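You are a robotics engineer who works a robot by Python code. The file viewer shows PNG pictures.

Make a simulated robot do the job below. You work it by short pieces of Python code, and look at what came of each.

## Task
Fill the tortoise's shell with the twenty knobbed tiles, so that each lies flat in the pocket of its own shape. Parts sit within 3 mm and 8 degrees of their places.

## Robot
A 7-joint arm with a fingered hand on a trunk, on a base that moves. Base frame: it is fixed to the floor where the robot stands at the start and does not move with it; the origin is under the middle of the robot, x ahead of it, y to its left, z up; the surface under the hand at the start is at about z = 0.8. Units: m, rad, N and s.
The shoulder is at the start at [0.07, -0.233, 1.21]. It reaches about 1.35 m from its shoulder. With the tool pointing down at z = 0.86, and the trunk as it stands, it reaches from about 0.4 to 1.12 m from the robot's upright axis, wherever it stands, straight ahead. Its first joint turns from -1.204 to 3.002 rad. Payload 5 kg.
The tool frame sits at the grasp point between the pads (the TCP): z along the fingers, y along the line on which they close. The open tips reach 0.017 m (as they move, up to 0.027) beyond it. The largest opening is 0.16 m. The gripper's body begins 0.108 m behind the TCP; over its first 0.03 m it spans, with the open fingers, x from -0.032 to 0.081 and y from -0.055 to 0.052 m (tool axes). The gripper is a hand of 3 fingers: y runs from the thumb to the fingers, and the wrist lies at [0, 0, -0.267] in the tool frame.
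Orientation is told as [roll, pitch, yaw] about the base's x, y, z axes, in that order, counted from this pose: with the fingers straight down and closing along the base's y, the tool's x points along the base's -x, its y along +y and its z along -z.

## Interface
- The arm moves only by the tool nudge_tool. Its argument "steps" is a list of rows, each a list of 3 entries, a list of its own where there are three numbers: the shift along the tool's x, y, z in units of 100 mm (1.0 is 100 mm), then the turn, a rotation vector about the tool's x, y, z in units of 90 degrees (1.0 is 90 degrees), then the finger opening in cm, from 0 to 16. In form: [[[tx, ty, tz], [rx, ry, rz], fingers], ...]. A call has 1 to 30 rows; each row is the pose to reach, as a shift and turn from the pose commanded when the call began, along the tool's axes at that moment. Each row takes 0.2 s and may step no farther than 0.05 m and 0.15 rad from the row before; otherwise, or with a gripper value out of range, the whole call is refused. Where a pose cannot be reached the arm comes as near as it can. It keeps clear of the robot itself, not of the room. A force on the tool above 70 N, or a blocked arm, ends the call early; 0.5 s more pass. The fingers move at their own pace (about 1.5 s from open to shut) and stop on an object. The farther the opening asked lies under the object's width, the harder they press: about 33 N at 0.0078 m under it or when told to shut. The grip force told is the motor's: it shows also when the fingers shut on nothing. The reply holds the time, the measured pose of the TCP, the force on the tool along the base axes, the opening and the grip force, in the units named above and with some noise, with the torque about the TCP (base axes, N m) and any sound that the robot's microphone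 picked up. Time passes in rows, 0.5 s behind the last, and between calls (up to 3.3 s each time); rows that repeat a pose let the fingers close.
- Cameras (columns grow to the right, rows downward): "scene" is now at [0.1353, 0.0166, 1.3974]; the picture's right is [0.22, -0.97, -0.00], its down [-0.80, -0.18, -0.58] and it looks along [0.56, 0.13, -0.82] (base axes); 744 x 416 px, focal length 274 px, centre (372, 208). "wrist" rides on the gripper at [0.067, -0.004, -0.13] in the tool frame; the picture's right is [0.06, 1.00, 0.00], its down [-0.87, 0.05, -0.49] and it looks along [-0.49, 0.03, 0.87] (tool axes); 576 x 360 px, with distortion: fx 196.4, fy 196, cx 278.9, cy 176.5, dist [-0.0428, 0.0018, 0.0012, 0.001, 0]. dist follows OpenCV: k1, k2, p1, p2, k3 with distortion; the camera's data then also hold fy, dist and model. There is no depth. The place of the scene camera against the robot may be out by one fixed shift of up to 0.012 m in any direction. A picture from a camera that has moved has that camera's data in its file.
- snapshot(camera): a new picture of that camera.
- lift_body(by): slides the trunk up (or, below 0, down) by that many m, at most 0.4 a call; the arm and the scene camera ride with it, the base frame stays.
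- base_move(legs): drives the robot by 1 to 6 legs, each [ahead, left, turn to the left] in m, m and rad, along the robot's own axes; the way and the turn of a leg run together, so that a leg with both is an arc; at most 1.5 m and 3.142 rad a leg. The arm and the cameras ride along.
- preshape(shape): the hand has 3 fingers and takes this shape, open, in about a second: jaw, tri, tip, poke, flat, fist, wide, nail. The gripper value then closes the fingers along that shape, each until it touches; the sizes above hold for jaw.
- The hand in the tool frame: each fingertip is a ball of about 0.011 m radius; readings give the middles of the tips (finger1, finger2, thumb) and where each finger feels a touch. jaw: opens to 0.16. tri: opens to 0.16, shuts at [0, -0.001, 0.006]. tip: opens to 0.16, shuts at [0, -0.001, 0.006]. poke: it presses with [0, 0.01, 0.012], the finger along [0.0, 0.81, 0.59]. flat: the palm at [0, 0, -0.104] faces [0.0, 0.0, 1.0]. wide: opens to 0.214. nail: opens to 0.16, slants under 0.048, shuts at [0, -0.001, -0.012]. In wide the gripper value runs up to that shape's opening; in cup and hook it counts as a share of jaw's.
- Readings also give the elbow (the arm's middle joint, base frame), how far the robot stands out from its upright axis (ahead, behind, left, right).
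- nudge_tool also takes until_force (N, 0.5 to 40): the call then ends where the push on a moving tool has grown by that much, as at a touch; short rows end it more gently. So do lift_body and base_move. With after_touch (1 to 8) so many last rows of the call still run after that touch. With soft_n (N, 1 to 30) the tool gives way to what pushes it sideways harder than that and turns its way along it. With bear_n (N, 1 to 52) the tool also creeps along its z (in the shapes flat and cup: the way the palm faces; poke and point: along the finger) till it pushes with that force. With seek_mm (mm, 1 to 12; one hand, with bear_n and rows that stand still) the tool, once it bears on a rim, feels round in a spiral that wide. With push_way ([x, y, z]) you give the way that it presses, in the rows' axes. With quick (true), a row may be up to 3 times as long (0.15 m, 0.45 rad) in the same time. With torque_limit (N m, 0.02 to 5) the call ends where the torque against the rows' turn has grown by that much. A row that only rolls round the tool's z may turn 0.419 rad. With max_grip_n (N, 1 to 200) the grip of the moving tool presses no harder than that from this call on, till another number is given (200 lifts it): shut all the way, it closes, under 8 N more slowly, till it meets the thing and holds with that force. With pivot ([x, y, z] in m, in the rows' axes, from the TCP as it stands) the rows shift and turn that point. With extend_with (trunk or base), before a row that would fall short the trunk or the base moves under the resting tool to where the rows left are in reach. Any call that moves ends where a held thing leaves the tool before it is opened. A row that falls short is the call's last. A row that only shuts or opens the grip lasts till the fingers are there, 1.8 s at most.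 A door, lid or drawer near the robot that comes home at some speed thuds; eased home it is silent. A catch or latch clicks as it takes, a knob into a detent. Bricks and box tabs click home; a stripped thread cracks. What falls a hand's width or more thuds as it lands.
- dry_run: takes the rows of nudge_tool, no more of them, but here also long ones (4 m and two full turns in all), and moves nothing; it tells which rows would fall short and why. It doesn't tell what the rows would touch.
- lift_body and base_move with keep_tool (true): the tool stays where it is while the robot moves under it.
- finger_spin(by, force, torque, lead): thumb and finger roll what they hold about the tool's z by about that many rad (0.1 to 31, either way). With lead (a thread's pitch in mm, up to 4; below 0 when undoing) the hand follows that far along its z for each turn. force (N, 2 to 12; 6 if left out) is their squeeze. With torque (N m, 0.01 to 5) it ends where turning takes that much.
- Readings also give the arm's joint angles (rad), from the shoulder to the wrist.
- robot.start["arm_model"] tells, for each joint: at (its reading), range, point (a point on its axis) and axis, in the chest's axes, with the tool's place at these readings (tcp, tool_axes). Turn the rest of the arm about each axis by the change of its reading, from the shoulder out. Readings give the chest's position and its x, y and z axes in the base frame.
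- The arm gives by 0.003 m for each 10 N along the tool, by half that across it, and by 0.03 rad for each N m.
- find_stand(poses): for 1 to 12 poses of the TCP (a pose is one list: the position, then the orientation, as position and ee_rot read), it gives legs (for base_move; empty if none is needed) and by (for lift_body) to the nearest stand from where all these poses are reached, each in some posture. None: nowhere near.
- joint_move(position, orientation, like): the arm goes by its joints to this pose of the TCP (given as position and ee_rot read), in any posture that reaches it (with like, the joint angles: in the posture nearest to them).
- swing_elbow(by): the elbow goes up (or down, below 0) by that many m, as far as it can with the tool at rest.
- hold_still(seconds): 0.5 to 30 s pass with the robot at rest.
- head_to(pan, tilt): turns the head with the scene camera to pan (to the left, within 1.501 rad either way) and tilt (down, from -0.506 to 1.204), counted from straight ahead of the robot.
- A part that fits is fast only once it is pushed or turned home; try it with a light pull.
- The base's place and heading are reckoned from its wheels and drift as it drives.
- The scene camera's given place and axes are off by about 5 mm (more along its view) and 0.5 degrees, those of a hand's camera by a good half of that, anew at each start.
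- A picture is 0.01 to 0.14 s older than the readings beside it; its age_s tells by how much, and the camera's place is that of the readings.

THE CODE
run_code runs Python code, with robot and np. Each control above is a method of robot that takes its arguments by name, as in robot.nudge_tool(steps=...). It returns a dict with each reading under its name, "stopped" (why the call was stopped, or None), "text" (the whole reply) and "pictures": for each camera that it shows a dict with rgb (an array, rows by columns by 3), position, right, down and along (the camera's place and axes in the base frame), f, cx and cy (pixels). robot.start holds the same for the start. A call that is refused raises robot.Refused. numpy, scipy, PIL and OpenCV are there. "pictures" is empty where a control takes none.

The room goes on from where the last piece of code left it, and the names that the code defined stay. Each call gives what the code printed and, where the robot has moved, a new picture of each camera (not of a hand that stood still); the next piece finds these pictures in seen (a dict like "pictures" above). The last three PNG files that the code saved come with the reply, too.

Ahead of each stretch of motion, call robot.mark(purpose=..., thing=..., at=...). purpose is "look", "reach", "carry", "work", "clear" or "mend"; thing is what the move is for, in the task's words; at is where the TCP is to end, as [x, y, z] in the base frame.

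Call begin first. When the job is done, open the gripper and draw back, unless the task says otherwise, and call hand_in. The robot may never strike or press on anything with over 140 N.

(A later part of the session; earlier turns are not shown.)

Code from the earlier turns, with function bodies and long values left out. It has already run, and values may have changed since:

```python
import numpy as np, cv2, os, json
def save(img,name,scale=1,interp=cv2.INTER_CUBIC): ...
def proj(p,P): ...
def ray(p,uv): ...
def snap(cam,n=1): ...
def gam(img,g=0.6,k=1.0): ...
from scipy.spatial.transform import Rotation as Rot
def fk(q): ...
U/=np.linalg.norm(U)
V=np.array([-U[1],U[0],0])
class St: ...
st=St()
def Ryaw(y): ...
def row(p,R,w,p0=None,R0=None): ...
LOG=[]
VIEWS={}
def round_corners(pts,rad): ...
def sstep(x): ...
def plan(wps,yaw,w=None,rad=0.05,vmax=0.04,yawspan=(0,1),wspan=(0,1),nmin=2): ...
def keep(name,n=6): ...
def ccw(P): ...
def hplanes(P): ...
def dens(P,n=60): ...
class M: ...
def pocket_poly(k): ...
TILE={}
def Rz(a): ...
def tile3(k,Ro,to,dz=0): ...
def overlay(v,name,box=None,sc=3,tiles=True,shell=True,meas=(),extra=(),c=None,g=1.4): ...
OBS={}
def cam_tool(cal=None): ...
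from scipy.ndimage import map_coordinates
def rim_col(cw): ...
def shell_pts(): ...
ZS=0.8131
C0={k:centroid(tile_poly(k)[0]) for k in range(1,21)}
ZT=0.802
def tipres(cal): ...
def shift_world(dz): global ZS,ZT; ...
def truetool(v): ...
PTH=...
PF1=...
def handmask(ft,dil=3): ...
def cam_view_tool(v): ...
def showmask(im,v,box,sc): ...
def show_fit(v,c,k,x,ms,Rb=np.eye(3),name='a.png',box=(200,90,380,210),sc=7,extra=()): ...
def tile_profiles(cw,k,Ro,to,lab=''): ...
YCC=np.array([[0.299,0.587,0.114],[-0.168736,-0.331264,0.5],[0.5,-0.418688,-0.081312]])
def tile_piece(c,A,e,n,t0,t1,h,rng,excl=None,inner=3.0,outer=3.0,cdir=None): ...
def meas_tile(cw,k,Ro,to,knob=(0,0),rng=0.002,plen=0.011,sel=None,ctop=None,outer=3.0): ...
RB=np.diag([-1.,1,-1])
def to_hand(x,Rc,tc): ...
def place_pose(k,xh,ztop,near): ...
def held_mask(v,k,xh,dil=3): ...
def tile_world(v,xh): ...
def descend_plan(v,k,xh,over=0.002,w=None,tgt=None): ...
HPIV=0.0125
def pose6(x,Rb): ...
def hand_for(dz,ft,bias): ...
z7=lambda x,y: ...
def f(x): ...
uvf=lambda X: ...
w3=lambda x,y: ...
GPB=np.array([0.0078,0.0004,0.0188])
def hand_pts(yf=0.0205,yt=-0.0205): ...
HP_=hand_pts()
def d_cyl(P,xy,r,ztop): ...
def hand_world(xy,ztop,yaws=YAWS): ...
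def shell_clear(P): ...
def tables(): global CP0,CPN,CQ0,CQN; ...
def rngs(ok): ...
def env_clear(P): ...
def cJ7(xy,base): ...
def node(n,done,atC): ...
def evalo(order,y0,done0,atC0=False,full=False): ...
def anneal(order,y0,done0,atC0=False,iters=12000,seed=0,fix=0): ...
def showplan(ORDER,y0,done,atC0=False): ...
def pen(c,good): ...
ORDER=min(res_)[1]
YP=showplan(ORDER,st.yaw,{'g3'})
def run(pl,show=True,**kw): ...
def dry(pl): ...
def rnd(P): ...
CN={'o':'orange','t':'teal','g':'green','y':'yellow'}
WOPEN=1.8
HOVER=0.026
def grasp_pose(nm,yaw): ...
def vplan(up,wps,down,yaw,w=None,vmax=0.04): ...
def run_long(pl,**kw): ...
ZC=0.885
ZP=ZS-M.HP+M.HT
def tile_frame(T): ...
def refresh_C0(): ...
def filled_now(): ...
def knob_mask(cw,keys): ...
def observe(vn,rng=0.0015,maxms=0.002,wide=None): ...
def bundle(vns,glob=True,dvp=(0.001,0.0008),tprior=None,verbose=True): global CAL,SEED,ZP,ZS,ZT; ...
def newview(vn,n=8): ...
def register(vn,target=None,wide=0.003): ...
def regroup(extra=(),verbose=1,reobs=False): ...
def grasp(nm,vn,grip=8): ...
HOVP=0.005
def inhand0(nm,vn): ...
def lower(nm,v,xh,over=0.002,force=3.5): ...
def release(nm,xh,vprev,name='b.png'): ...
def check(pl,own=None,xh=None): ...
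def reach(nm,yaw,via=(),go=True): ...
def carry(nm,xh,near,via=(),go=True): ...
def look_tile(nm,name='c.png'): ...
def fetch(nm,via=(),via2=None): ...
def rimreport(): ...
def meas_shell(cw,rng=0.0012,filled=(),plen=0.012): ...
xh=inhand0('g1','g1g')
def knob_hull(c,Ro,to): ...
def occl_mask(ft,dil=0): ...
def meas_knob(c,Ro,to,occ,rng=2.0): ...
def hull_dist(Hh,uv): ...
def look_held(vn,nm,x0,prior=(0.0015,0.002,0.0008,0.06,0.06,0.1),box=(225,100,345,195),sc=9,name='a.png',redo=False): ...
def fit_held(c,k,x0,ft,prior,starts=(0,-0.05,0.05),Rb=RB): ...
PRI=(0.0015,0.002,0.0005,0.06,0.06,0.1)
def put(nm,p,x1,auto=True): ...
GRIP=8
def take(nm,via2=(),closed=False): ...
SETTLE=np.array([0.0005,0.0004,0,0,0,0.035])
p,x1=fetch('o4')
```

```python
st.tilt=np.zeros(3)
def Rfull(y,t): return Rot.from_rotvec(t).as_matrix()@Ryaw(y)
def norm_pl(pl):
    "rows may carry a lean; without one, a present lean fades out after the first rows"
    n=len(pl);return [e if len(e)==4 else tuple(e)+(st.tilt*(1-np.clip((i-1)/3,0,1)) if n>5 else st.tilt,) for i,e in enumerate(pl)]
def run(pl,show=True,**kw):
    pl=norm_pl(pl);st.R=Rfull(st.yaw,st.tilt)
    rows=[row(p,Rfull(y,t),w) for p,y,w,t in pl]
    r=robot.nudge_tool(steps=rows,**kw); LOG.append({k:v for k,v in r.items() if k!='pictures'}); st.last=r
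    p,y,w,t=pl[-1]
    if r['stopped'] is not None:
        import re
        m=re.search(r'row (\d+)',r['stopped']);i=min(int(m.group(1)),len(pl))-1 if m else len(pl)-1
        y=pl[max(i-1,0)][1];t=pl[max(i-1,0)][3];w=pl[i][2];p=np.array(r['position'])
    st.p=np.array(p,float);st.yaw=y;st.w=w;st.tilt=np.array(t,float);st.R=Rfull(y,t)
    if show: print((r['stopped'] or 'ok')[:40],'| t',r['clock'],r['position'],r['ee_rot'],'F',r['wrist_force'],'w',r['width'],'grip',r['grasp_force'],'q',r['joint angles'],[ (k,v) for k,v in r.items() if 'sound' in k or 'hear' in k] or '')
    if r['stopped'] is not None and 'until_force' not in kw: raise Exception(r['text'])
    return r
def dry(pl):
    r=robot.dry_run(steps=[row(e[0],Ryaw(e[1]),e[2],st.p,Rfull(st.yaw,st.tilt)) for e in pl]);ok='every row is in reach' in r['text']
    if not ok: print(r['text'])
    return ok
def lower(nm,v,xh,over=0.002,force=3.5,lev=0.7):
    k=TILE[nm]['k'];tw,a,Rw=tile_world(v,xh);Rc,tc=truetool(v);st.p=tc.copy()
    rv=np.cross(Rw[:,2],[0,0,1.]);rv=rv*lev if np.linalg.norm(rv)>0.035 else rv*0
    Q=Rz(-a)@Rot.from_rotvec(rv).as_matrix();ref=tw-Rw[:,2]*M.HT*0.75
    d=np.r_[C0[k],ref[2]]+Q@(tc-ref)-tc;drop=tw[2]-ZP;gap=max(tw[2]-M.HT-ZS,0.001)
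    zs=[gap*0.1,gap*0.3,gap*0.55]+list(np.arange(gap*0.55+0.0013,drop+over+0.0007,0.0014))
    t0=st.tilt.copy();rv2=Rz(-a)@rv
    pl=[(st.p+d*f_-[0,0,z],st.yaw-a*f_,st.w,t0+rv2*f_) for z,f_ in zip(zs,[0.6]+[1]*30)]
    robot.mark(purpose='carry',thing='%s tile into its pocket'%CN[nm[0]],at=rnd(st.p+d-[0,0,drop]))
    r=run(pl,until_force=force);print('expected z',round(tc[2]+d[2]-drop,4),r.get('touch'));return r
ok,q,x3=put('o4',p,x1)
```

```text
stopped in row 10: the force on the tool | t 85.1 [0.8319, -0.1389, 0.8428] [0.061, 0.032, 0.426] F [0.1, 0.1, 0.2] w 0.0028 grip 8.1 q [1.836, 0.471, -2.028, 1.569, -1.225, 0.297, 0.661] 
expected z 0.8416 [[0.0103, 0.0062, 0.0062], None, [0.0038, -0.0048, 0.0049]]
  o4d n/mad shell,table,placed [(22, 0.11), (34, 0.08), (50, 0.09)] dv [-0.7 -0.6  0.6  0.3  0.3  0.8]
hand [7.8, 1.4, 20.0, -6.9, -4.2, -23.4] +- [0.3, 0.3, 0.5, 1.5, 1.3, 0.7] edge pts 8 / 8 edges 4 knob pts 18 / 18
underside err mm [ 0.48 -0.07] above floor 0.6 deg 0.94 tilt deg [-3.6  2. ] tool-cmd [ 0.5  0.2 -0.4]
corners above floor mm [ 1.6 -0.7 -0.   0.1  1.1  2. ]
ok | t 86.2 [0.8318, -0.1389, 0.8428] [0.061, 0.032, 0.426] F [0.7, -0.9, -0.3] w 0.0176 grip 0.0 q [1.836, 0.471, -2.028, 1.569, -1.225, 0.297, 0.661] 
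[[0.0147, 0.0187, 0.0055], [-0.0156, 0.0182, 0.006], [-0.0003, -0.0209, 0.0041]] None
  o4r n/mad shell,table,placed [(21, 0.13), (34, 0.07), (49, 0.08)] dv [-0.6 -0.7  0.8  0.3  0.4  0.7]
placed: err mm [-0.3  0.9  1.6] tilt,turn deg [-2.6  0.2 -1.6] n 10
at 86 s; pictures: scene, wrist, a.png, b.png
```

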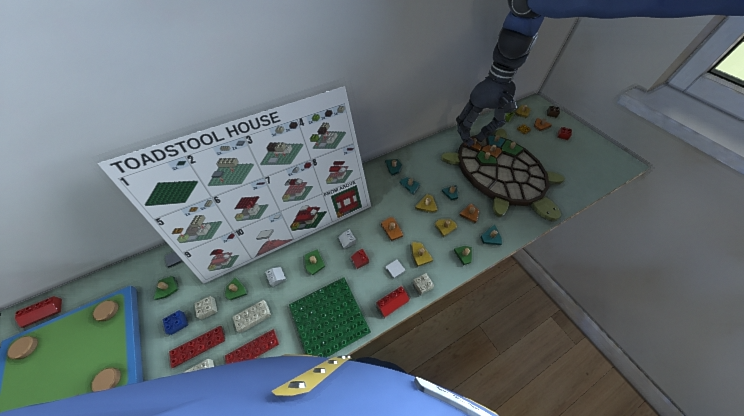

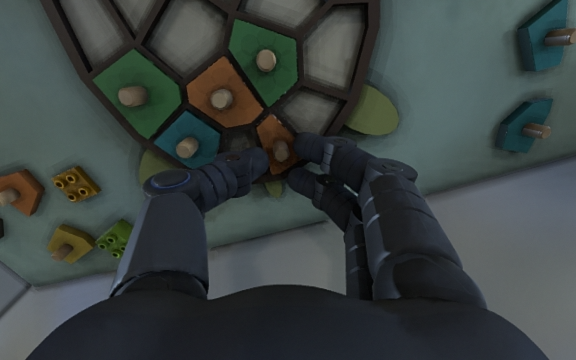

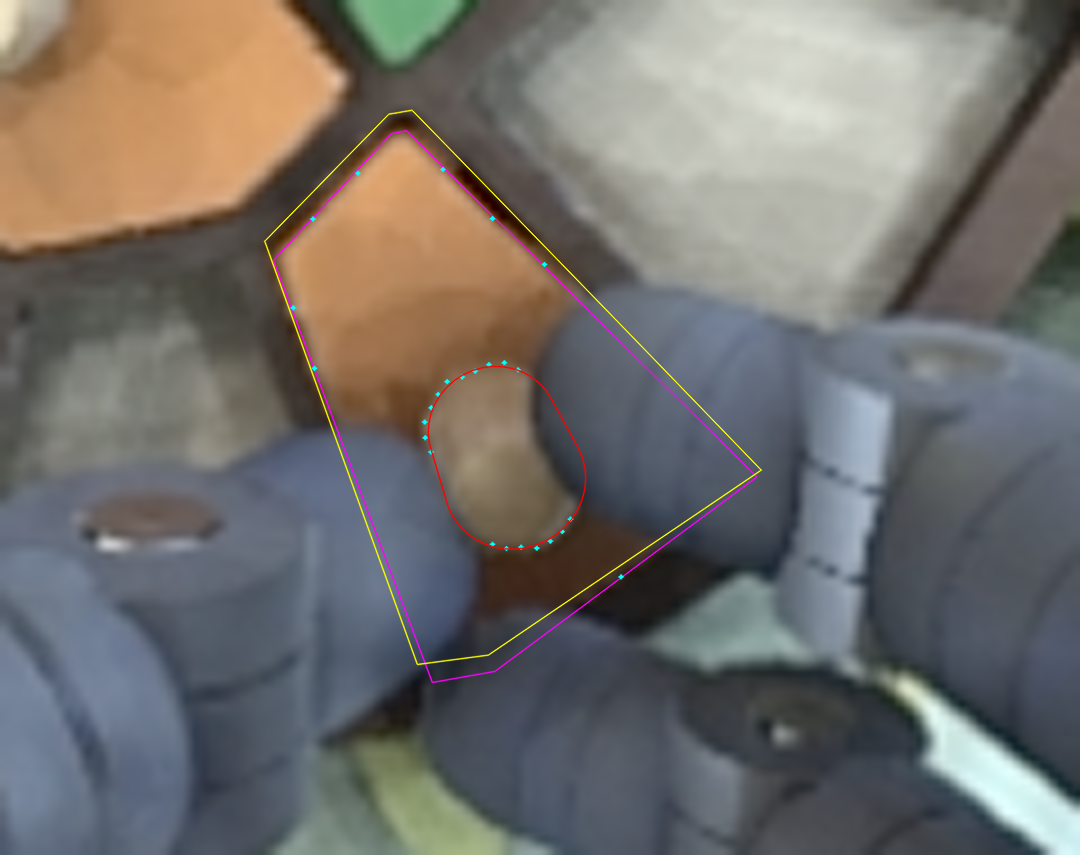

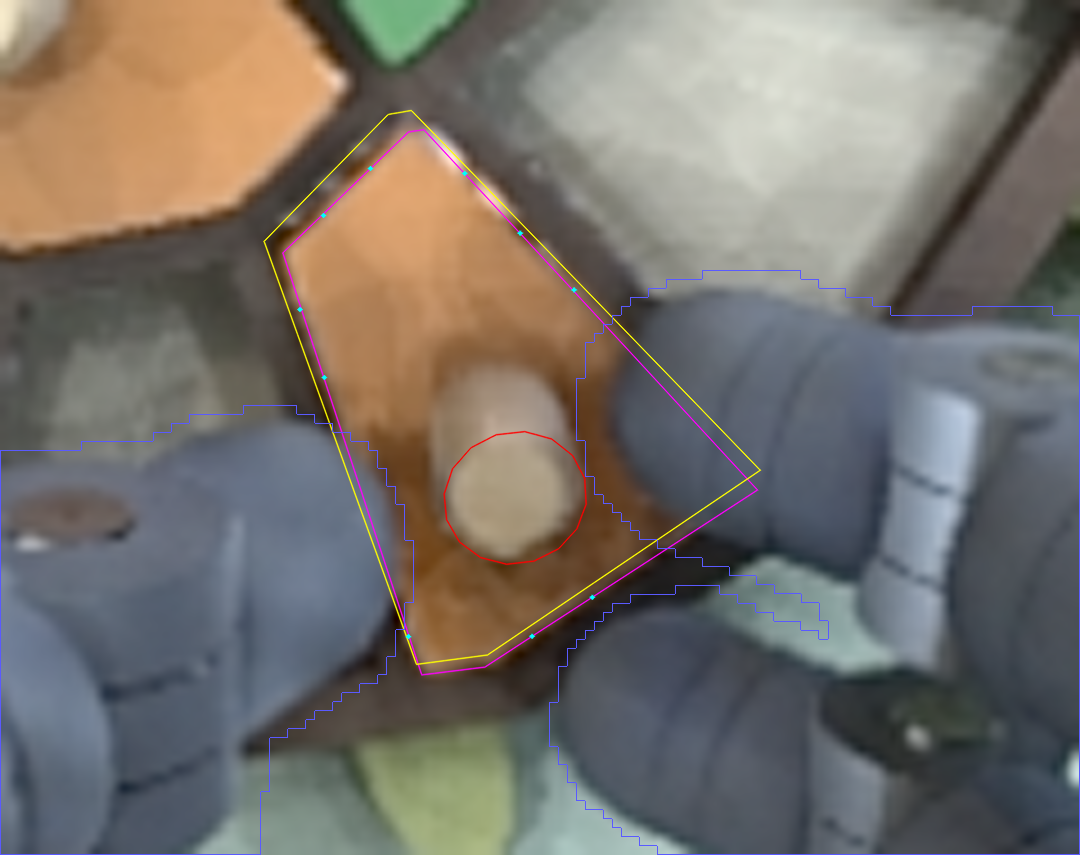

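```python
import inspect
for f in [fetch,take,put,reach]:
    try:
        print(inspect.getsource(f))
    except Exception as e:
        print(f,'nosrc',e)
print(ORDER); print({k:np.round(np.degrees(v)) for k,v in YP.items()})
print(st.p,st.yaw,st.w,st.tilt)
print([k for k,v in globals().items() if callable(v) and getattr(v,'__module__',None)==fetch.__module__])
```

```text
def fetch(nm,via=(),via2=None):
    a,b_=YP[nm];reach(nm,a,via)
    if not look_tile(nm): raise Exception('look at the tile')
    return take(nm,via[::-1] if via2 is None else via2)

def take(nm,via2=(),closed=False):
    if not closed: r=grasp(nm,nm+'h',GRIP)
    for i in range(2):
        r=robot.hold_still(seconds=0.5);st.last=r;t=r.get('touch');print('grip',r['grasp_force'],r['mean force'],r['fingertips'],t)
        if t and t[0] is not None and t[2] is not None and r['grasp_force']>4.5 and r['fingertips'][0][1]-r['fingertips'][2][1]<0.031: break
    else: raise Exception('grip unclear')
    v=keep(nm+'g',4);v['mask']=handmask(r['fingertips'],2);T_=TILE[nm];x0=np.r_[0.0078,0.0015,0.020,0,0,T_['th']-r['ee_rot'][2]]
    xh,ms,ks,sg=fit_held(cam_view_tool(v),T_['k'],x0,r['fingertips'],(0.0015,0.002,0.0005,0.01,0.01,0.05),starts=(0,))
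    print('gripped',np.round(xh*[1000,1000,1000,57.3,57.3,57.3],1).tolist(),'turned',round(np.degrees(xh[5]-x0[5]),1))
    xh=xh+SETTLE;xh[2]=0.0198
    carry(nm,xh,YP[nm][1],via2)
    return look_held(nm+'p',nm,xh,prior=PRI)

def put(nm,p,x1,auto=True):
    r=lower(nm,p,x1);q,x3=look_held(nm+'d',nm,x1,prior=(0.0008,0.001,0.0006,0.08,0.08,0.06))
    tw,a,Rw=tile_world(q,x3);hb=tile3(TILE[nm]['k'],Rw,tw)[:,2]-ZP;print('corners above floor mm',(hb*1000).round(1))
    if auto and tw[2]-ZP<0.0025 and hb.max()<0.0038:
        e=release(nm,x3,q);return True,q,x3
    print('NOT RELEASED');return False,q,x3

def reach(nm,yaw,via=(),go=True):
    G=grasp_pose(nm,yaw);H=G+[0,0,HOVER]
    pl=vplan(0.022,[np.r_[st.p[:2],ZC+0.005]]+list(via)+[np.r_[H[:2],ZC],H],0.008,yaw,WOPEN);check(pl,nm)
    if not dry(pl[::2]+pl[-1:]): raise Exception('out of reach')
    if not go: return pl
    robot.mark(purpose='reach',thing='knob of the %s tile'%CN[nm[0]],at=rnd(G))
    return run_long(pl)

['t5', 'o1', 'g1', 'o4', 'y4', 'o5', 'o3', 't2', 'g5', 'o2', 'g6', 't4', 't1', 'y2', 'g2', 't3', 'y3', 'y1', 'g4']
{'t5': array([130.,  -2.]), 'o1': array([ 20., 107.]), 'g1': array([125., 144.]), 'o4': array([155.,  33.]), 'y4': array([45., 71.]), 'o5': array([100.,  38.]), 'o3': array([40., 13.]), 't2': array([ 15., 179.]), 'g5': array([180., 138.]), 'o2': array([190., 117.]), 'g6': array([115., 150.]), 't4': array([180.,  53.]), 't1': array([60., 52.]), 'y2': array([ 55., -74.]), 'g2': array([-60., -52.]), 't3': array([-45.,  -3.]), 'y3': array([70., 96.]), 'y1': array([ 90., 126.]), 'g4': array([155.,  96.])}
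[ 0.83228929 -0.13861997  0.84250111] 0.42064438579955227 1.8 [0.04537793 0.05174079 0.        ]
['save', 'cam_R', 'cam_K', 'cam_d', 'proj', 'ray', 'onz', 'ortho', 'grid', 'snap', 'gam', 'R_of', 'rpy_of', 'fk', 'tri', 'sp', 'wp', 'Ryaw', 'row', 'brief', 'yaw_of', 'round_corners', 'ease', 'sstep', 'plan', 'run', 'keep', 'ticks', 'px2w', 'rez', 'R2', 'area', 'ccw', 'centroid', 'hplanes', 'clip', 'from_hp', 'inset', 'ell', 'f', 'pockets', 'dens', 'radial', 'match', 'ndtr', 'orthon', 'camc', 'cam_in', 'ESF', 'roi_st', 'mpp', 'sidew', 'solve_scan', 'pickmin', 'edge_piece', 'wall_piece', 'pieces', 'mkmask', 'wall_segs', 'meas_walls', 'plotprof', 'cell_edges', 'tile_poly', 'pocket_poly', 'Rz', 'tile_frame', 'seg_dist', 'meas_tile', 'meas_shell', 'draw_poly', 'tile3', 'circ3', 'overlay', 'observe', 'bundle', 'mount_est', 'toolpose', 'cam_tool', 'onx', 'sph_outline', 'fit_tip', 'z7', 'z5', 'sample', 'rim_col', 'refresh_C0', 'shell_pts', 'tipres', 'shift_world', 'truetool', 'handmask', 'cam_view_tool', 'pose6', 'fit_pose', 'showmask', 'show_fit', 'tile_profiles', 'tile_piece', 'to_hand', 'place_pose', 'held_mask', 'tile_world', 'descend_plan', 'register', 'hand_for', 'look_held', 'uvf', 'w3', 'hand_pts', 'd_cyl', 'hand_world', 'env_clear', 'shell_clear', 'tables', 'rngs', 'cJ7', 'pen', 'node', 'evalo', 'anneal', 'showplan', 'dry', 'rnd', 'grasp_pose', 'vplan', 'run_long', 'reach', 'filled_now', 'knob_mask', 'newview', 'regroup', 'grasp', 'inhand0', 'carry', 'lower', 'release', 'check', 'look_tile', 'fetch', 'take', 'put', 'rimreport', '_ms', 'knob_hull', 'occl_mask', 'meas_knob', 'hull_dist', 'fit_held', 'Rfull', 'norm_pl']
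at 86 s; pictures: none, as the robot has not moved
```

```python
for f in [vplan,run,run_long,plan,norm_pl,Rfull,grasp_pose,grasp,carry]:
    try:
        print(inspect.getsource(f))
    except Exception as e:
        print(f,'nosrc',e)
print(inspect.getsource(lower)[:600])
pl=reach('y4',YP['y4'][0],go=False);print(len(pl))
```

```text
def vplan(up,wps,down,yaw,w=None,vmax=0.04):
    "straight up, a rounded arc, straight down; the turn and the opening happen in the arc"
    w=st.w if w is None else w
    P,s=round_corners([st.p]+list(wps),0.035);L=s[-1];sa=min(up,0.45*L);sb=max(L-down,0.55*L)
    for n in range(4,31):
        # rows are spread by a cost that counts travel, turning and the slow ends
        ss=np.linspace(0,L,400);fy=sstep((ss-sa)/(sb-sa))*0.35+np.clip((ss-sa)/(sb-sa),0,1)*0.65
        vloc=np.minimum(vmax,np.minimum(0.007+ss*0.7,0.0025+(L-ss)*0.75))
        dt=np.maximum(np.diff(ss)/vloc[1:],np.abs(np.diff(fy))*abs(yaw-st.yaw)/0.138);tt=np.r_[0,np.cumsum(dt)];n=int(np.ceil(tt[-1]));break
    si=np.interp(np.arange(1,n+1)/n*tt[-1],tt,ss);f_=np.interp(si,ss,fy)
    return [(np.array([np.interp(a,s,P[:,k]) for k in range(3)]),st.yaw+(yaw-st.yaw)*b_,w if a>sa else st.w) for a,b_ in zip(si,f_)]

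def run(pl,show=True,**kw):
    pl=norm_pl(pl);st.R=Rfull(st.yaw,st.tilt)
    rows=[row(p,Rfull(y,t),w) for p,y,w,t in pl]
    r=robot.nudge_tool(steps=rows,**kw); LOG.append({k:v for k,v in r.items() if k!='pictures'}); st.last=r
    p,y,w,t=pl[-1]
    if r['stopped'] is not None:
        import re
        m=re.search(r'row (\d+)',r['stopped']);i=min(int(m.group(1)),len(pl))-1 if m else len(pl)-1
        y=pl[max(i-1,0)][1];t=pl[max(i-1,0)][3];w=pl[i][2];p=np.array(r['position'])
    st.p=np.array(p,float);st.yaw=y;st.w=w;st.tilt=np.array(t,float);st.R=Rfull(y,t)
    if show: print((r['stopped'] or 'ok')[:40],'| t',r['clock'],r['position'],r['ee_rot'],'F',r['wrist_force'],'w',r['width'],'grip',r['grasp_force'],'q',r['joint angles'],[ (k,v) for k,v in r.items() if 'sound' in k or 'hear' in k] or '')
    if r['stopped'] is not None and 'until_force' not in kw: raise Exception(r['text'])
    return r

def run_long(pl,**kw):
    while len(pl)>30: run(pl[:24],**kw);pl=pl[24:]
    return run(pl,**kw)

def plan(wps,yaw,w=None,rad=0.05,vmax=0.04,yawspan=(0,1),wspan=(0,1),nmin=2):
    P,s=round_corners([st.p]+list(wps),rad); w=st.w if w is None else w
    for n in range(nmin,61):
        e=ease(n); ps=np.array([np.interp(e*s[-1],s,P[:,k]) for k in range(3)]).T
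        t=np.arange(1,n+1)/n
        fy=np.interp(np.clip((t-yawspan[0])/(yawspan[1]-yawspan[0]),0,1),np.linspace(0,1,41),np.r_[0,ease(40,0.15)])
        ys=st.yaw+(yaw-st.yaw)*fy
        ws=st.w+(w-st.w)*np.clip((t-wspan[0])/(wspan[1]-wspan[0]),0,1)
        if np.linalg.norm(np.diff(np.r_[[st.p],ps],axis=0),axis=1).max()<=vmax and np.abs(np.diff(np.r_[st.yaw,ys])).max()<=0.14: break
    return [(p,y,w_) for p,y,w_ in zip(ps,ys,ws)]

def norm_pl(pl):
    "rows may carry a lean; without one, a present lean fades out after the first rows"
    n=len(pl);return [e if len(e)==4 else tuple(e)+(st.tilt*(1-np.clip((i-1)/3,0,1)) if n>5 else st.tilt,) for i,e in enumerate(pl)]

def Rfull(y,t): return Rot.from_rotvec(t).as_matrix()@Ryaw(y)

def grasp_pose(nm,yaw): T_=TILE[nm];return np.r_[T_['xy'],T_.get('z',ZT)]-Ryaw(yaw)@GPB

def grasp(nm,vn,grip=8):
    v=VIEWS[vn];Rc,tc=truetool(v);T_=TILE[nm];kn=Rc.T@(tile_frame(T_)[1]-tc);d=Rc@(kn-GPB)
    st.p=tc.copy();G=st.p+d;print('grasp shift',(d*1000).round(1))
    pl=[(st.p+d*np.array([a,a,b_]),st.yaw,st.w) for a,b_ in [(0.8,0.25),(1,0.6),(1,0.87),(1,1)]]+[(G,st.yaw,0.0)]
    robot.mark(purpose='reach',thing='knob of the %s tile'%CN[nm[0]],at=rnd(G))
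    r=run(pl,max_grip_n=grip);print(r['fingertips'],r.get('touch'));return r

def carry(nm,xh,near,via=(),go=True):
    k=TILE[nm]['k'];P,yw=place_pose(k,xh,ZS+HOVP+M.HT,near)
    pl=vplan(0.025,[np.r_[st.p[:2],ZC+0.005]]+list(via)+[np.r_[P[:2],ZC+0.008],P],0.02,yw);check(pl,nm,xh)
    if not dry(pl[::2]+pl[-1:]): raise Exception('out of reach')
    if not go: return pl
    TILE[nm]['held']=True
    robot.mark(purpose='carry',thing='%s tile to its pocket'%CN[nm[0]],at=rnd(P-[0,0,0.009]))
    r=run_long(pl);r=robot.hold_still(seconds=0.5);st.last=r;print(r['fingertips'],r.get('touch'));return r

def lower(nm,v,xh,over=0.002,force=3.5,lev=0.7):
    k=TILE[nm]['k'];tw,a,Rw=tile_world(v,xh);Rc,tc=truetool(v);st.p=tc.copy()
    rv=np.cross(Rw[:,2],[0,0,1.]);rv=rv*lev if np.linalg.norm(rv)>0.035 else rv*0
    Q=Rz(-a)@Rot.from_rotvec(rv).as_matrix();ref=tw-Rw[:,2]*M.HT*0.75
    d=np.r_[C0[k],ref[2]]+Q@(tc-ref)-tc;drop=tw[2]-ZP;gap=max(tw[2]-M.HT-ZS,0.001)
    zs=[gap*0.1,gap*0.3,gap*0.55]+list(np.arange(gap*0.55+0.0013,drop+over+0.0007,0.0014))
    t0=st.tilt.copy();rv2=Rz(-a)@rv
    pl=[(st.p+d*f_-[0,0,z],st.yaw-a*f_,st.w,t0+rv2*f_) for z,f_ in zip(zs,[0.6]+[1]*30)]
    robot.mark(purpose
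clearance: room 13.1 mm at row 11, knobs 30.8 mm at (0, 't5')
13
at 86 s; pictures: scene, wrist
```

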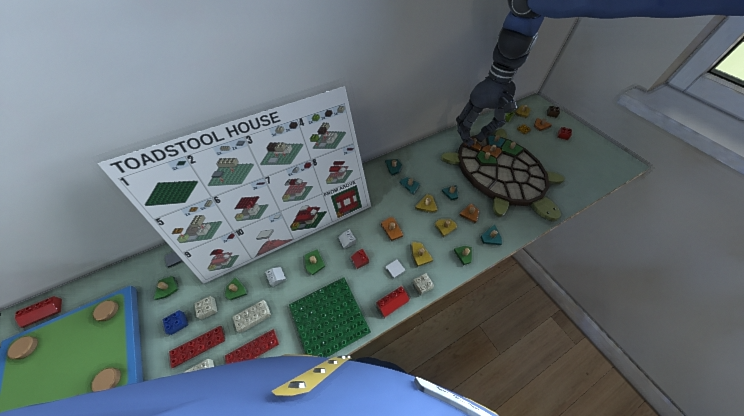

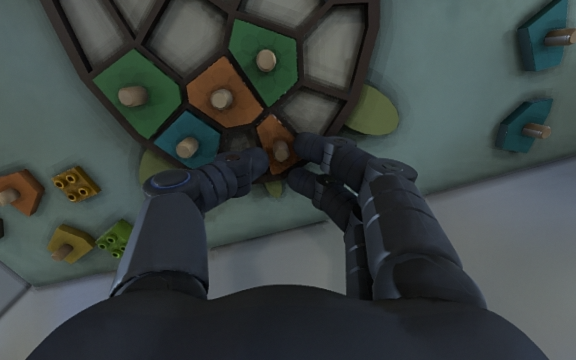

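```python
p,x1=fetch('y4')
```

```text
clearance: room 13.1 mm at row 11, knobs 30.8 mm at (0, 't5')
stopped in row 11: the arm was blocked;  | t 88.7 [1.0317, -0.284, 0.8855] [0.008, -0.002, 0.744] F [0.5, 0.1, -0.4] w 0.019 grip 0.0 q [1.829, 0.291, -2.269, 0.857, -1.241, 0.592, -0.168] 
Traceback (most recent call last):
  File "code56", line 42, in fetch
    a,b_=YP[nm];reach(nm,a,via)
                ~~~~~^^^^^^^^^^
  File "code56", line 26, in reach
    return run_long(pl)
  File "code49", line 41, in run_long
    return run(pl,**kw)
  File "code66", line 18, in run
    if r['stopped'] is not None and 'until_force' not in kw: raise Exception(r['text'])
                                                             ^^^^^^^^^^^^^^^^^^^^^^^^^^
Exception: clock: 88.7
position: [1.0317, -0.284, 0.8855]
ee_rot: [0.008, -0.002, 0.744]
wrist_force: [0.5, 0.1, -0.4]
moment: [-0.01, 0.02, 0.01]
width: 0.019
grasp_force: 0.0
shape: tri
fingertips: [[0.0147, 0.0187, 0.0055], [-0.0152, 0.0186, 0.0062], [-0.0003, -0.0209, 0.0041]]
joint angles: [1.829, 0.291, -2.269, 0.857, -1.241, 0.592, -0.168]
elbow: [0.6037, -0.368, 1.3277]
joints allow a turn about the tool's z of: [3.316, -2.967]
the forearm leant on something, up to 54 N
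trunk travel left (down, up): [-0.602, 0.338]
robot x, y, heading: [0.0034, -0.0002, -0.003]
stands out: [1.094, 0.28, 0.28, 0.471]
chest position: [0.0055, -0.0054, 1.2122]
chest axes: [[1.0, -0.0002, -0.0039], [0.0002, 1.0, 0.0036], [0.0039, -0.0036, 1.0]]
head pan, tilt: [0.227, 0.953]
stops so far: 1
stopped in row 11: the arm was blocked; the commanded pose is now the measured one
at 89 s; pictures: scene, wrist
```

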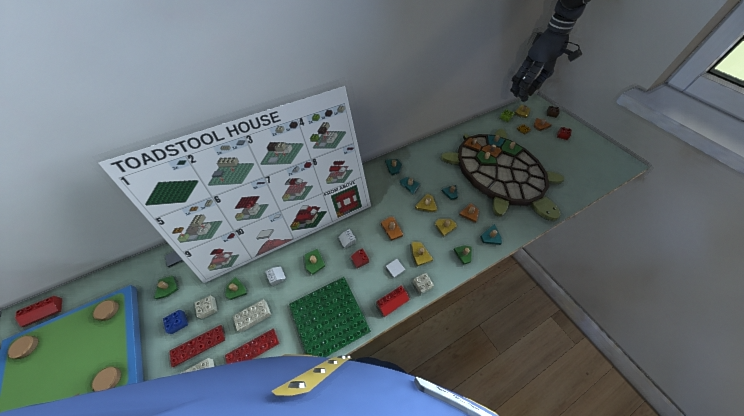

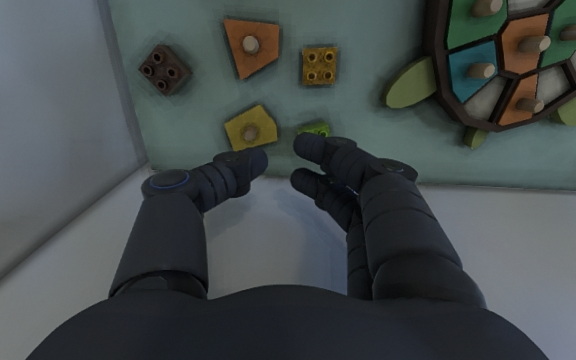

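```python
for l in LOG[-8:]:
    print(l['clock'],l['position'],l.get('robot x, y, heading'),l.get('chest position'),l.get('elbow'),[k for k in l if 'lean' in k])
print(LOG[-1].keys())
print(robot.start['arm_model'])
print(RB)
for k in sorted(C0): print(k,np.round(C0[k],3),'u,v',round(C0[k]@U[:2],3),round(C0[k]@V[:2],3))
for n,T_ in TILE.items(): print(n,T_['k'],T_['lvl'],'u,v',round(T_['xy']@U[:2],3),round(T_['xy']@V[:2],3))
print(st.p,st.yaw,st.tilt,st.w)
s,ps,rs=snap('scene',6)
im=gam(s['rgb'],1.6) if 'rgb' in s else None
save(cv2.resize(im[0:170,440:700],None,fx=5,fy=5,interpolation=cv2.INTER_CUBIC),'a.png')
```

```text
69.6 [0.7675, -0.1732, 0.8431] [0.0035, -0.0002, -0.003] [0.0067, -0.0039, 1.2099] [0.5423, -0.4886, 1.3883] []
70.9 [0.7672, -0.1731, 0.8424] [0.0035, -0.0002, -0.003] [0.0067, -0.0039, 1.2099] [0.5378, -0.4856, 1.3898] []
74.6 [0.8579, -0.4752, 0.8553] [0.0035, -0.0002, -0.003] [0.0066, -0.0069, 1.2108] [0.4649, -0.6053, 1.3539] []
76.8 [0.8585, -0.4778, 0.8281] [0.0035, -0.0002, -0.003] [0.0062, -0.0057, 1.2108] [0.4692, -0.6135, 1.3291] []
81.9 [0.8296, -0.1406, 0.8536] [0.0035, -0.0002, -0.003] [0.0066, -0.0042, 1.2124] [0.5691, -0.4574, 1.3458] []
85.1 [0.8319, -0.1389, 0.8428] [0.0035, -0.0002, -0.003] [0.0067, -0.0043, 1.2124] [0.5702, -0.4588, 1.3334] []
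86.2 [0.8318, -0.1389, 0.8428] [0.0035, -0.0002, -0.003] [0.0067, -0.0042, 1.2124] [0.5702, -0.4588, 1.3334] []
88.7 [1.0317, -0.284, 0.8855] [0.0034, -0.0002, -0.003] [0.0055, -0.0054, 1.2122] [0.6037, -0.368, 1.3277] ['the forearm leant on something, up to 54 N']
dict_keys(['stopped', 'text', 'clock', 'position', 'ee_rot', 'wrist_force', 'moment', 'width', 'grasp_force', 'shape', 'fingertips', 'joint angles', 'elbow', "joints allow a turn about the tool's z of", 'the forearm leant on something, up to 54 N', 'trunk travel left (down, up)', 'robot x, y, heading', 'stands out', 'chest position', 'chest axes', 'head pan, tilt', 'stops so far', 'stopped in row 11'])
{'at': [2.1197, 0.07941, -1.55352, 1.86122, -1.46049, 0.53704, 1.81654], 'range': [[-1.15192, 2.96706], [-0.40143, 2.56563], [-2.56563, 2.56563], [0.03491, 2.51327], [-1.46608, 1.46608], [-2.00713, 2.00713], [-3.00197, 3.00197]], 'point': [[0.0649, -0.1438, 0.001], [0.0649, -0.2317, 0.0011], [0.2078, -0.245, 0.0894], [0.5434, -0.2384, 0.2974], [0.4954, 0.1842, 0.2757], [0.5428, 0.1959, 0.1951], [0.5432, 0.1958, 0.1401]], 'axis': [[0.0, -1.0, 0.0012], [0.5254, -0.0011, -0.8509], [0.8482, -0.0788, 0.5238], [-0.5265, -0.0162, 0.85], [0.8294, 0.2099, 0.5177], [-0.2437, 0.9699, -0.003], [0.0076, -0.0011, -1.0]], 'slides': [False, False, False, False, False, False, False], 'tcp': [0.5448, 0.1956, -0.0716], 'tool_axes': [[-1.0, -0.0003, -0.0076], [-0.0003, 1.0, -0.0011], [0.0076, -0.0011, -1.0]]}
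[[-1.  0.  0.]
 [ 0.  1.  0.]
 [ 0.  0. -1.]]
1 [ 0.85  -0.166] u,v 0.692 0.52
2 [ 0.854 -0.207] u,v 0.726 0.495
3 [ 0.834 -0.252] u,v 0.746 0.45
4 [ 0.804 -0.295] u,v 0.758 0.399
5 [ 0.758 -0.317] u,v 0.743 0.35
6 [ 0.715 -0.316] u,v 0.714 0.319
7 [ 0.679 -0.294] u,v 0.673 0.307
8 [ 0.673 -0.254] u,v 0.639 0.33
9 [ 0.67  -0.214] u,v 0.608 0.354
10 [ 0.694 -0.171] u,v 0.592 0.401
11 [ 0.744 -0.138] u,v 0.601 0.459
12 [ 0.79 -0.13] u,v 0.626 0.5
13 [ 0.825 -0.141] u,v 0.658 0.518
14 [ 0.81  -0.196] u,v 0.688 0.469
15 [ 0.783 -0.234] u,v 0.698 0.424
16 [ 0.773 -0.274] u,v 0.721 0.39
17 [ 0.732 -0.274] u,v 0.693 0.36
18 [ 0.727 -0.231] u,v 0.659 0.385
19 [ 0.731 -0.188] u,v 0.629 0.416
20 [ 0.773 -0.178] u,v 0.651 0.454
o1 14 P u,v 0.687 0.469
t1 11 T u,v 0.41 0.569
t2 4 T u,v 0.413 0.487
t3 16 T u,v 0.497 0.412
g1 20 P u,v 0.651 0.454
y1 7 T u,v 0.417 0.411
o2 12 T u,v 0.498 0.334
y2 17 T u,v 0.417 0.334
t4 9 T u,v 0.498 0.257
o3 8 T u,v 0.297 0.393
y3 10 T u,v 0.32 0.302
g2 1 T u,v 0.41 0.253
g3 3 P u,v 0.746 0.45
o4 13 P u,v 0.657 0.518
t5 2 P u,v 0.727 0.495
o5 19 T u,v 0.932 0.493
y4 18 T u,v 0.932 0.573
g4 15 T u,v 0.092 0.403
g5 5 T u,v -0.083 0.426
g6 6 T u,v -0.214 0.505
[ 1.0317 -0.284   0.8855] 0.7743984839224782 [0. 0. 0.] 1.8
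at 89 s; pictures: a.png
```

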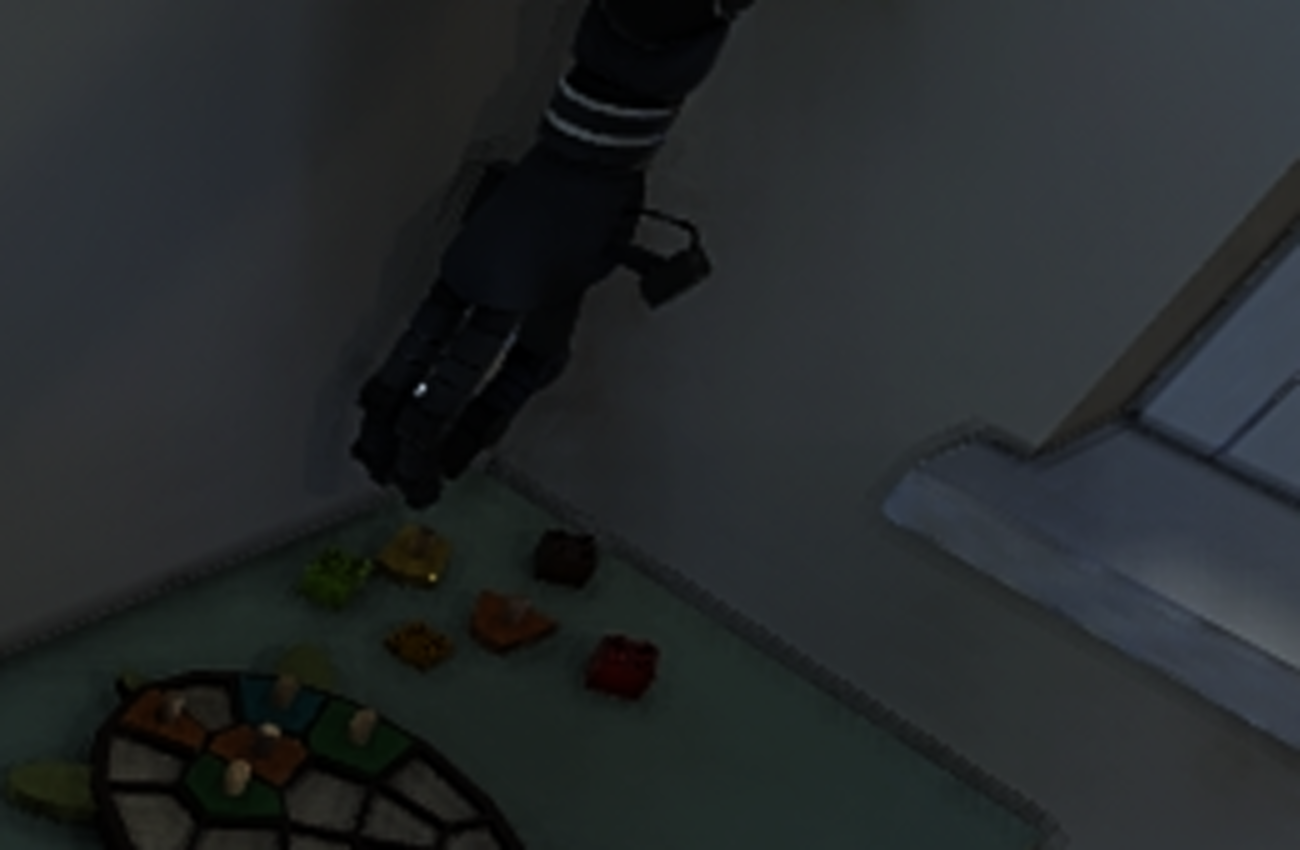

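```python
def joints_world(l):
    tcp,R,pts,axs=fk(l['joint angles']);C=np.array(l['chest axes']).T;c=np.array(l['chest position'])
    return C@tcp+c,pts@C.T+c,axs@C.T
def uvz(P): P=np.atleast_2d(P);return np.c_[P[:,:2]@U[:2],P[:,:2]@V[:2],P[:,2]].round(3)
for l in [LOG[-1],LOG[-2],LOG[-5]]:
    tcp,pts,axs=joints_world(l);print(l['position'],tcp.round(4),l['joint angles']);print(np.c_[uvz(pts),uvz(axs)]);print(uvz(tcp))
print(LOG[-1]['text'])
print([ (l['clock'],uvz(joints_world(l)[1][4])[0].tolist()) for l in LOG if 'joint angles' in l])
import glob;print(sorted(glob.glob('*.pkl'))[:80]);print(list(VIEWS))
```

```text
[1.0317, -0.284, 0.8855] [ 1.0286 -0.2833  0.891 ] [1.829, 0.291, -2.269, 0.857, -1.241, 0.592, -0.168]
[[ 0.158 -0.048  1.212  0.742 -0.67  -0.002]
 [ 0.223 -0.107  1.212  0.17   0.191 -0.967]
 [ 0.364 -0.023  1.253  0.834  0.494  0.244]
 [ 0.681  0.2    1.328 -0.467  0.399  0.789]
 [ 0.849  0.58   1.236  0.822 -0.132  0.554]
 [ 0.901  0.572  1.158  0.156  0.988  0.004]
 [ 0.901  0.573  1.103 -0.005  0.005 -1.   ]]
[[0.9   0.574 0.891]]
[0.8318, -0.1389, 0.8428] [ 0.8292 -0.1374  0.8468] [1.836, 0.471, -2.028, 1.569, -1.225, 0.297, 0.661]
[[ 0.158 -0.046  1.213  0.742 -0.67  -0.002]
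 [ 0.223 -0.105  1.212  0.174  0.195 -0.965]
 [ 0.377 -0.049  1.252  0.914  0.334  0.232]
 [ 0.727  0.117  1.331 -0.318  0.232  0.919]
 [ 0.654  0.517  1.205  0.914  0.332  0.232]
 [ 0.675  0.526  1.113 -0.345  0.939  0.013]
 [ 0.671  0.525  1.058 -0.063 -0.01  -0.998]]
[[0.658 0.523 0.847]]
[0.8585, -0.4778, 0.8281] [ 0.8543 -0.4763  0.8342] [1.916, 0.794, -2.227, 1.436, -1.201, 0.283, -2.091]
[[ 0.159 -0.047  1.211  0.742 -0.67  -0.004]
 [ 0.224 -0.106  1.21   0.224  0.253 -0.941]
 [ 0.388 -0.105  1.25   0.972  0.011  0.234]
 [ 0.773 -0.065  1.328 -0.22   0.39   0.894]
 [ 0.898  0.318  1.191  0.952 -0.113  0.283]
 [ 0.925  0.315  1.101  0.117  0.993  0.   ]
 [ 0.925  0.315  1.046  0.004 -0.    -1.   ]]
[[0.926 0.315 0.834]]
clock: 88.7
position: [1.0317, -0.284, 0.8855]
ee_rot: [0.008, -0.002, 0.744]
wrist_force: [0.5, 0.1, -0.4]
moment: [-0.01, 0.02, 0.01]
width: 0.019
grasp_force: 0.0
shape: tri
fingertips: [[0.0147, 0.0187, 0.0055], [-0.0152, 0.0186, 0.0062], [-0.0003, -0.0209, 0.0041]]
joint angles: [1.829, 0.291, -2.269, 0.857, -1.241, 0.592, -0.168]
elbow: [0.6037, -0.368, 1.3277]
joints allow a turn about the tool's z of: [3.316, -2.967]
the forearm leant on something, up to 54 N
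trunk travel left (down, up): [-0.602, 0.338]
robot x, y, heading: [0.0034, -0.0002, -0.003]
stands out: [1.094, 0.28, 0.28, 0.471]
chest position: [0.0055, -0.0054, 1.2122]
chest axes: [[1.0, -0.0002, -0.0039], [0.0002, 1.0, 0.0036], [0.0039, -0.0036, 1.0]]
head pan, tilt: [0.227, 0.953]
stops so far: 1
stopped in row 11: the arm was blocked; the commanded pose is now the measured one
[(3.6, [0.39, 0.333, 1.34]), (6.0, [0.637, 0.383, 1.263]), (9.1, [0.825, 0.282, 1.222]), (11.9, [0.838, 0.279, 1.191]), (13.6, [0.837, 0.276, 1.191]), (16.5, [0.836, 0.277, 1.192]), (21.4, [0.738, 0.445, 1.215]), (23.5, [0.74, 0.444, 1.208]), (26.2, [0.742, 0.445, 1.204]), (29.2, [0.732, 0.445, 1.204]), (32.4, [0.81, 0.411, 1.21]), (34.7, [0.813, 0.41, 1.189]), (39.4, [0.706, 0.491, 1.214]), (42.8, [0.708, 0.492, 1.206]), (44.1, [0.708, 0.493, 1.206]), (47.0, [0.479, 0.545, 1.216]), (49.1, [0.482, 0.546, 1.191]), (52.8, [0.652, 0.462, 1.211]), (55.8, [0.655, 0.459, 1.204]), (57.1, [0.655, 0.459, 1.203]), (60.9, [0.313, 0.485, 1.217]), (62.7, [0.316, 0.489, 1.193]), (66.5, [0.62, 0.442, 1.215]), (69.6, [0.619, 0.442, 1.204]), (70.9, [0.62, 0.443, 1.204]), (74.6, [0.894, 0.319, 1.215]), (76.8, [0.898, 0.318, 1.191]), (81.9, [0.637, 0.51, 1.216]), (85.1, [0.654, 0.517, 1.205]), (86.2, [0.654, 0.517, 1.205]), (88.7, [0.849, 0.58, 1.236])]
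['view_g1d.pkl', 'view_g1g.pkl', 'view_g1h.pkl', 'view_g1p.pkl', 'view_g1r.pkl', 'view_g3d.pkl', 'view_g3e.pkl', 'view_g3f.pkl', 'view_g3g.pkl', 'view_g3h.pkl', 'view_g3p.pkl', 'view_g3r.pkl', 'view_g3t.pkl', 'view_o1d.pkl', 'view_o1g.pkl', 'view_o1h.pkl', 'view_o1p.pkl', 'view_o1r.pkl', 'view_o4d.pkl', 'view_o4g.pkl', 'view_o4h.pkl', 'view_o4p.pkl', 'view_o4r.pkl', 'view_s1.pkl', 'view_s2.pkl', 'view_t5d.pkl', 'view_t5g.pkl', 'view_t5h.pkl', 'view_t5p.pkl', 'view_t5p2.pkl', 'view_t5r.pkl']
['s1', 's2', 's0', 'g3h', 'g3t', 'g3g', 'g3r', 'g3p', 'g3d', 'g3e', 'g3f', 't5h', 't5g', 't5p', 't5p2', 't5d', 't5r', 'o1h', 'o1g', 'o1p', 'o1d', 'o1r', 'g1h', 'g1g', 'g1p', 'g1d', 'g1r', 'o4h', 'o4g', 'o4p', 'o4d', 'o4r']
at 89 s; pictures: none, as the robot has not moved
```

```python
st.yaw=0.744;st.tilt=np.array([0.008,-0.002,0]);st.p=np.array([1.0317,-0.284,0.8855])
print(HPIV,HP_.shape,HP_[:,2].min())
PA=np.array([0.447,0.894,0]);LEAN={'y4':0.14,'t1':0.14}
def lean_t(nm): return -LEAN.get(nm,0)*PA if np.isscalar(LEAN.get(nm,0)) else np.array(LEAN[nm])
def lean_x(nm): return (-RB@lean_t(nm))[:2]
def gpl(nm): return pose6(np.r_[GPB,lean_x(nm),0],RB)[1]
def Rl(nm,yaw): return Ryaw(yaw)@Rot.from_rotvec(lean_t(nm)).as_matrix()
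def grasp_pose(nm,yaw): T_=TILE[nm];return np.r_[T_['xy'],T_.get('z',ZT)]-Rl(nm,yaw)@gpl(nm)
WR_=np.array([[0,0,-0.21,0.045],[0,0,-0.267,0.06],[0,0,-0.345,0.07]])
def vplan(up,wps,down,yaw,w=None,vmax=0.04,lean=np.zeros(3)):
    "straight up, a rounded arc, straight down; the turn, the lean and the opening happen in the arc"
    w=st.w if w is None else w;l0=Ryaw(st.yaw).T@st.tilt;ang=np.hypot(yaw-st.yaw,np.linalg.norm(lean-l0)*1.5)
    P,s=round_corners([st.p]+list(wps),0.035);L=s[-1];sa=min(up,0.45*L);sb=max(L-down,0.55*L)
    ss=np.linspace(0,L,400);fy=sstep((ss-sa)/(sb-sa))*0.35+np.clip((ss-sa)/(sb-sa),0,1)*0.65
    vloc=np.minimum(vmax,np.minimum(0.007+ss*0.7,0.0025+(L-ss)*0.75))
    dt=np.maximum(np.diff(ss)/vloc[1:],np.abs(np.diff(fy))*ang/0.138);tt=np.r_[0,np.cumsum(dt)];n=int(np.ceil(tt[-1]))
    si=np.interp(np.arange(1,n+1)/n*tt[-1],tt,ss);f_=np.interp(si,ss,fy);out=[]
    for a,b_ in zip(si,f_):
        y=st.yaw+(yaw-st.yaw)*b_;out.append((np.array([np.interp(a,s,P[:,k]) for k in range(3)]),y,w if a>sa else st.w,Ryaw(y)@(l0+(lean-l0)*b_)))
    return out
def dry(pl):
    r=robot.dry_run(steps=[row(e[0],Rfull(e[1],e[3]) if len(e)>3 else Ryaw(e[1]),e[2],st.p,Rfull(st.yaw,st.tilt)) for e in pl]);ok='every row is in reach' in r['text']
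    if not ok: print(r['text'])
    return ok
def check(pl,own=None,xh=None,strict=True):
    ps=[(st.p,st.yaw,st.tilt)]+[(e[0],e[1],e[3]) for e in norm_pl(pl)];best=(1,None);bk=(1,None);bw=(1,None)
    for i in range(len(ps)-1):
        for f_ in (0.5,1):
            p,y,t=[a+(b_-a)*f_ for a,b_ in zip(ps[i],ps[i+1])];R=Rfull(y,t);P=HP_[:,:3]@R.T+p;rad=HP_[:,3]
            if xh is not None:
                Ro,to=pose6(xh,RB);Q=dens(tile3(TILE[own]['k'],np.eye(3),np.zeros(3))[:,:2],24);Q=(np.c_[Q,np.full(24,-M.HT)]@Ro.T+to)@R.T+p
                P=np.r_[P,Q];rad=np.r_[rad,np.zeros(24)]
            d=(env_clear(P)-rad).min()
            if d<best[0]: best=(d,i)
            d=(env_clear(WR_[:,:3]@R.T+p)-WR_[:,3]).min()
            if d<bw[0]: bw=(d,i)
            for m,T_ in TILE.items():
                if m==own or T_.get('held') or np.linalg.norm(T_['xy']-p[:2])>0.12: continue
                if xh is None and np.linalg.norm(T_['xy']-(st.p+Ryaw(st.yaw)@GPB)[:2])<0.006: continue
                d=(d_cyl(P,T_['xy'],M.KR,tile_frame(T_)[1][2]+M.KH)-rad).min()
                if d<bk[0]: bk=(d,(i,m))
    print('clearance: room %.1f mm at row %s, wrist %.1f at %s, knobs %.1f mm at %s'%(best[0]*1000,best[1],bw[0]*1000,bw[1],bk[0]*1000,bk[1]))
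    if strict and (best[0]<0.004 or bk[0]<0.002 or bw[0]<0.015): raise Exception('too close')
def reach(nm,yaw,via=(),go=True):
    G=grasp_pose(nm,yaw);H=G+[0,0,HOVER]
    pl=vplan(0.022,[np.r_[st.p[:2],ZC+0.005]]+list(via)+[np.r_[H[:2],ZC],H],0.008,yaw,WOPEN,lean=lean_t(nm));check(pl,nm)
    if not dry(pl[::2]+pl[-1:]): raise Exception('out of reach')
    if not go: return pl
    robot.mark(purpose='reach',thing='knob of the %s tile'%CN[nm[0]],at=rnd(G))
    return run_long(pl)
def grasp(nm,vn,grip=8):
    v=VIEWS[vn];Rc,tc=truetool(v);T_=TILE[nm];kn=Rc.T@(tile_frame(T_)[1]-tc);d=Rc@(kn-gpl(nm))
    st.p=tc.copy();G=st.p+d;print('grasp shift',(d*1000).round(1))
    pl=[(st.p+d*np.array([a,a,b_]),st.yaw,st.w) for a,b_ in [(0.8,0.25),(1,0.6),(1,0.87),(1,1)]]+[(G,st.yaw,0.0)]
    robot.mark(purpose='reach',thing='knob of the %s tile'%CN[nm[0]],at=rnd(G))
    r=run(pl,max_grip_n=grip);print(r['fingertips'],r.get('touch'));return r
def look_tile(nm,name='c.png',wide=0.003,sfx='h'):
    vn=nm+sfx;p=newview(vn,6);register(vn,nm,wide);T_=TILE[nm];ms=[m for m in OBS[vn] if m['obj']==nm]
    Rc,tc=truetool(p);off=Rc@(Rc.T@(tile_frame(T_)[1]-tc)-gpl(nm))
    print('way to the grasp',(off*1000).round(1),'tool-cmd',((tc-st.p)*1000).round(1),'n',len(ms),'edges',len({m['lab'] for m in ms}),'rms',round(np.std([m['res'] for m in ms])*1000,2) if ms else None,'z sd',round(p['sg'][5]*1000,2))
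    p['im']=overlay(p,name,(130,40,430,260),4,True,True,meas=OBS[vn],g=1.6)
    return len({m['lab'] for m in ms})>=2 and len(ms)>=4 and np.std([m['res'] for m in ms])<0.0004 and np.linalg.norm(off[:2])<0.006
def carry(nm,xh,near,via=(),go=True):
    k=TILE[nm]['k'];yw=-xh[5];yw+=2*np.pi*np.round((near-yw)/(2*np.pi))
    P=np.r_[C0[k],ZS+HOVP+M.HT]-Rl(nm,yw)@pose6(np.r_[xh[:3],lean_x(nm),0],RB)[1]
    pl=vplan(0.025,[np.r_[st.p[:2],ZC+0.005]]+list(via)+[np.r_[P[:2],ZC+0.008],P],0.02,yw,lean=lean_t(nm));check(pl,nm,xh)
    if not dry(pl[::2]+pl[-1:]): raise Exception('out of reach')
    if not go: return pl
    TILE[nm]['held']=True
    robot.mark(purpose='carry',thing='%s tile to its pocket'%CN[nm[0]],at=rnd(P-[0,0,0.009]))
    r=run_long(pl);r=robot.hold_still(seconds=0.5);st.last=r;print(r['fingertips'],r.get('touch'));return r
def take(nm,via2=(),closed=False):
    if not closed: r=grasp(nm,nm+'h',GRIP)
    for i in range(2):
        r=robot.hold_still(seconds=0.5);st.last=r;t=r.get('touch');print('grip',r['grasp_force'],r['mean force'],r['fingertips'],t)
        if t and t[0] is not None and t[2] is not None and r['grasp_force']>4.5 and r['fingertips'][0][1]-r['fingertips'][2][1]<0.031: break
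    else: raise Exception('grip unclear')
    v=keep(nm+'g',4);v['mask']=handmask(r['fingertips'],2);T_=TILE[nm];x0=np.r_[0.0078,0.0015,0.020,lean_x(nm),T_['th']-st.yaw]
    xh,ms,ks,sg=fit_held(cam_view_tool(v),T_['k'],x0,r['fingertips'],(0.0015,0.002,0.0005,0.01,0.01,0.05),starts=(0,))
    print('gripped',np.round(xh*[1000,1000,1000,57.3,57.3,57.3],1).tolist(),'turned',round(np.degrees(xh[5]-x0[5]),1))
    xh=xh+SETTLE;xh[2]=0.0198;TILE[nm]['xh']=xh
    carry(nm,xh,YP[nm][1],via2)
    return look_held(nm+'p',nm,xh,prior=PRI)
print(TILE['y4']);print(look_tile('y4',sfx='a'));print(TILE['y4'])
R=Rl('y4',0.785);G=grasp_pose('y4',0.785);print(G,uvz(WR_[:,:3]@R.T+G),(R@pose6(np.r_[GPB,lean_x('y4'),0],RB)[0]).round(3))
```

```text
0.0125 (105, 4) -0.33
{'k': 18, 'xy': array([ 1.05021505, -0.30794499]), 'th': np.float64(-0.45420192685453525), 'lvl': 'T', 'knob': array([0., 0.]), 'sg': array([0.00019111, 0.00016326, 0.00485985])}
  y4a n/mad shell,table,placed [(4, 0.04), (23, 0.06), (28, 0.07)] dv [ 0.4  0.4 -0.2  0.2  0.2  0.3]
way to the grasp [ 25.1 -18.4 -56.4] tool-cmd [ 1.7  0.4 -1.6] n 10 edges 5 rms 0.06 z sd 0.23
False
{'k': 18, 'xy': array([ 1.0517781 , -0.30847285]), 'th': np.float64(-0.45765090976354894), 'lvl': 'T', 'knob': array([0., 0.]), 'sg': array([0.0002414 , 0.00026714, 0.00555974])}
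[ 1.05723948 -0.30425817  0.82847739] [[0.949 0.555 1.036]
 [0.953 0.548 1.093]
 [0.958 0.539 1.17 ]] [[ 0.707 -0.707  0.   ]
 [ 0.707  0.707  0.   ]
 [ 0.    -0.     1.   ]]
at 89 s; pictures: c.png
```

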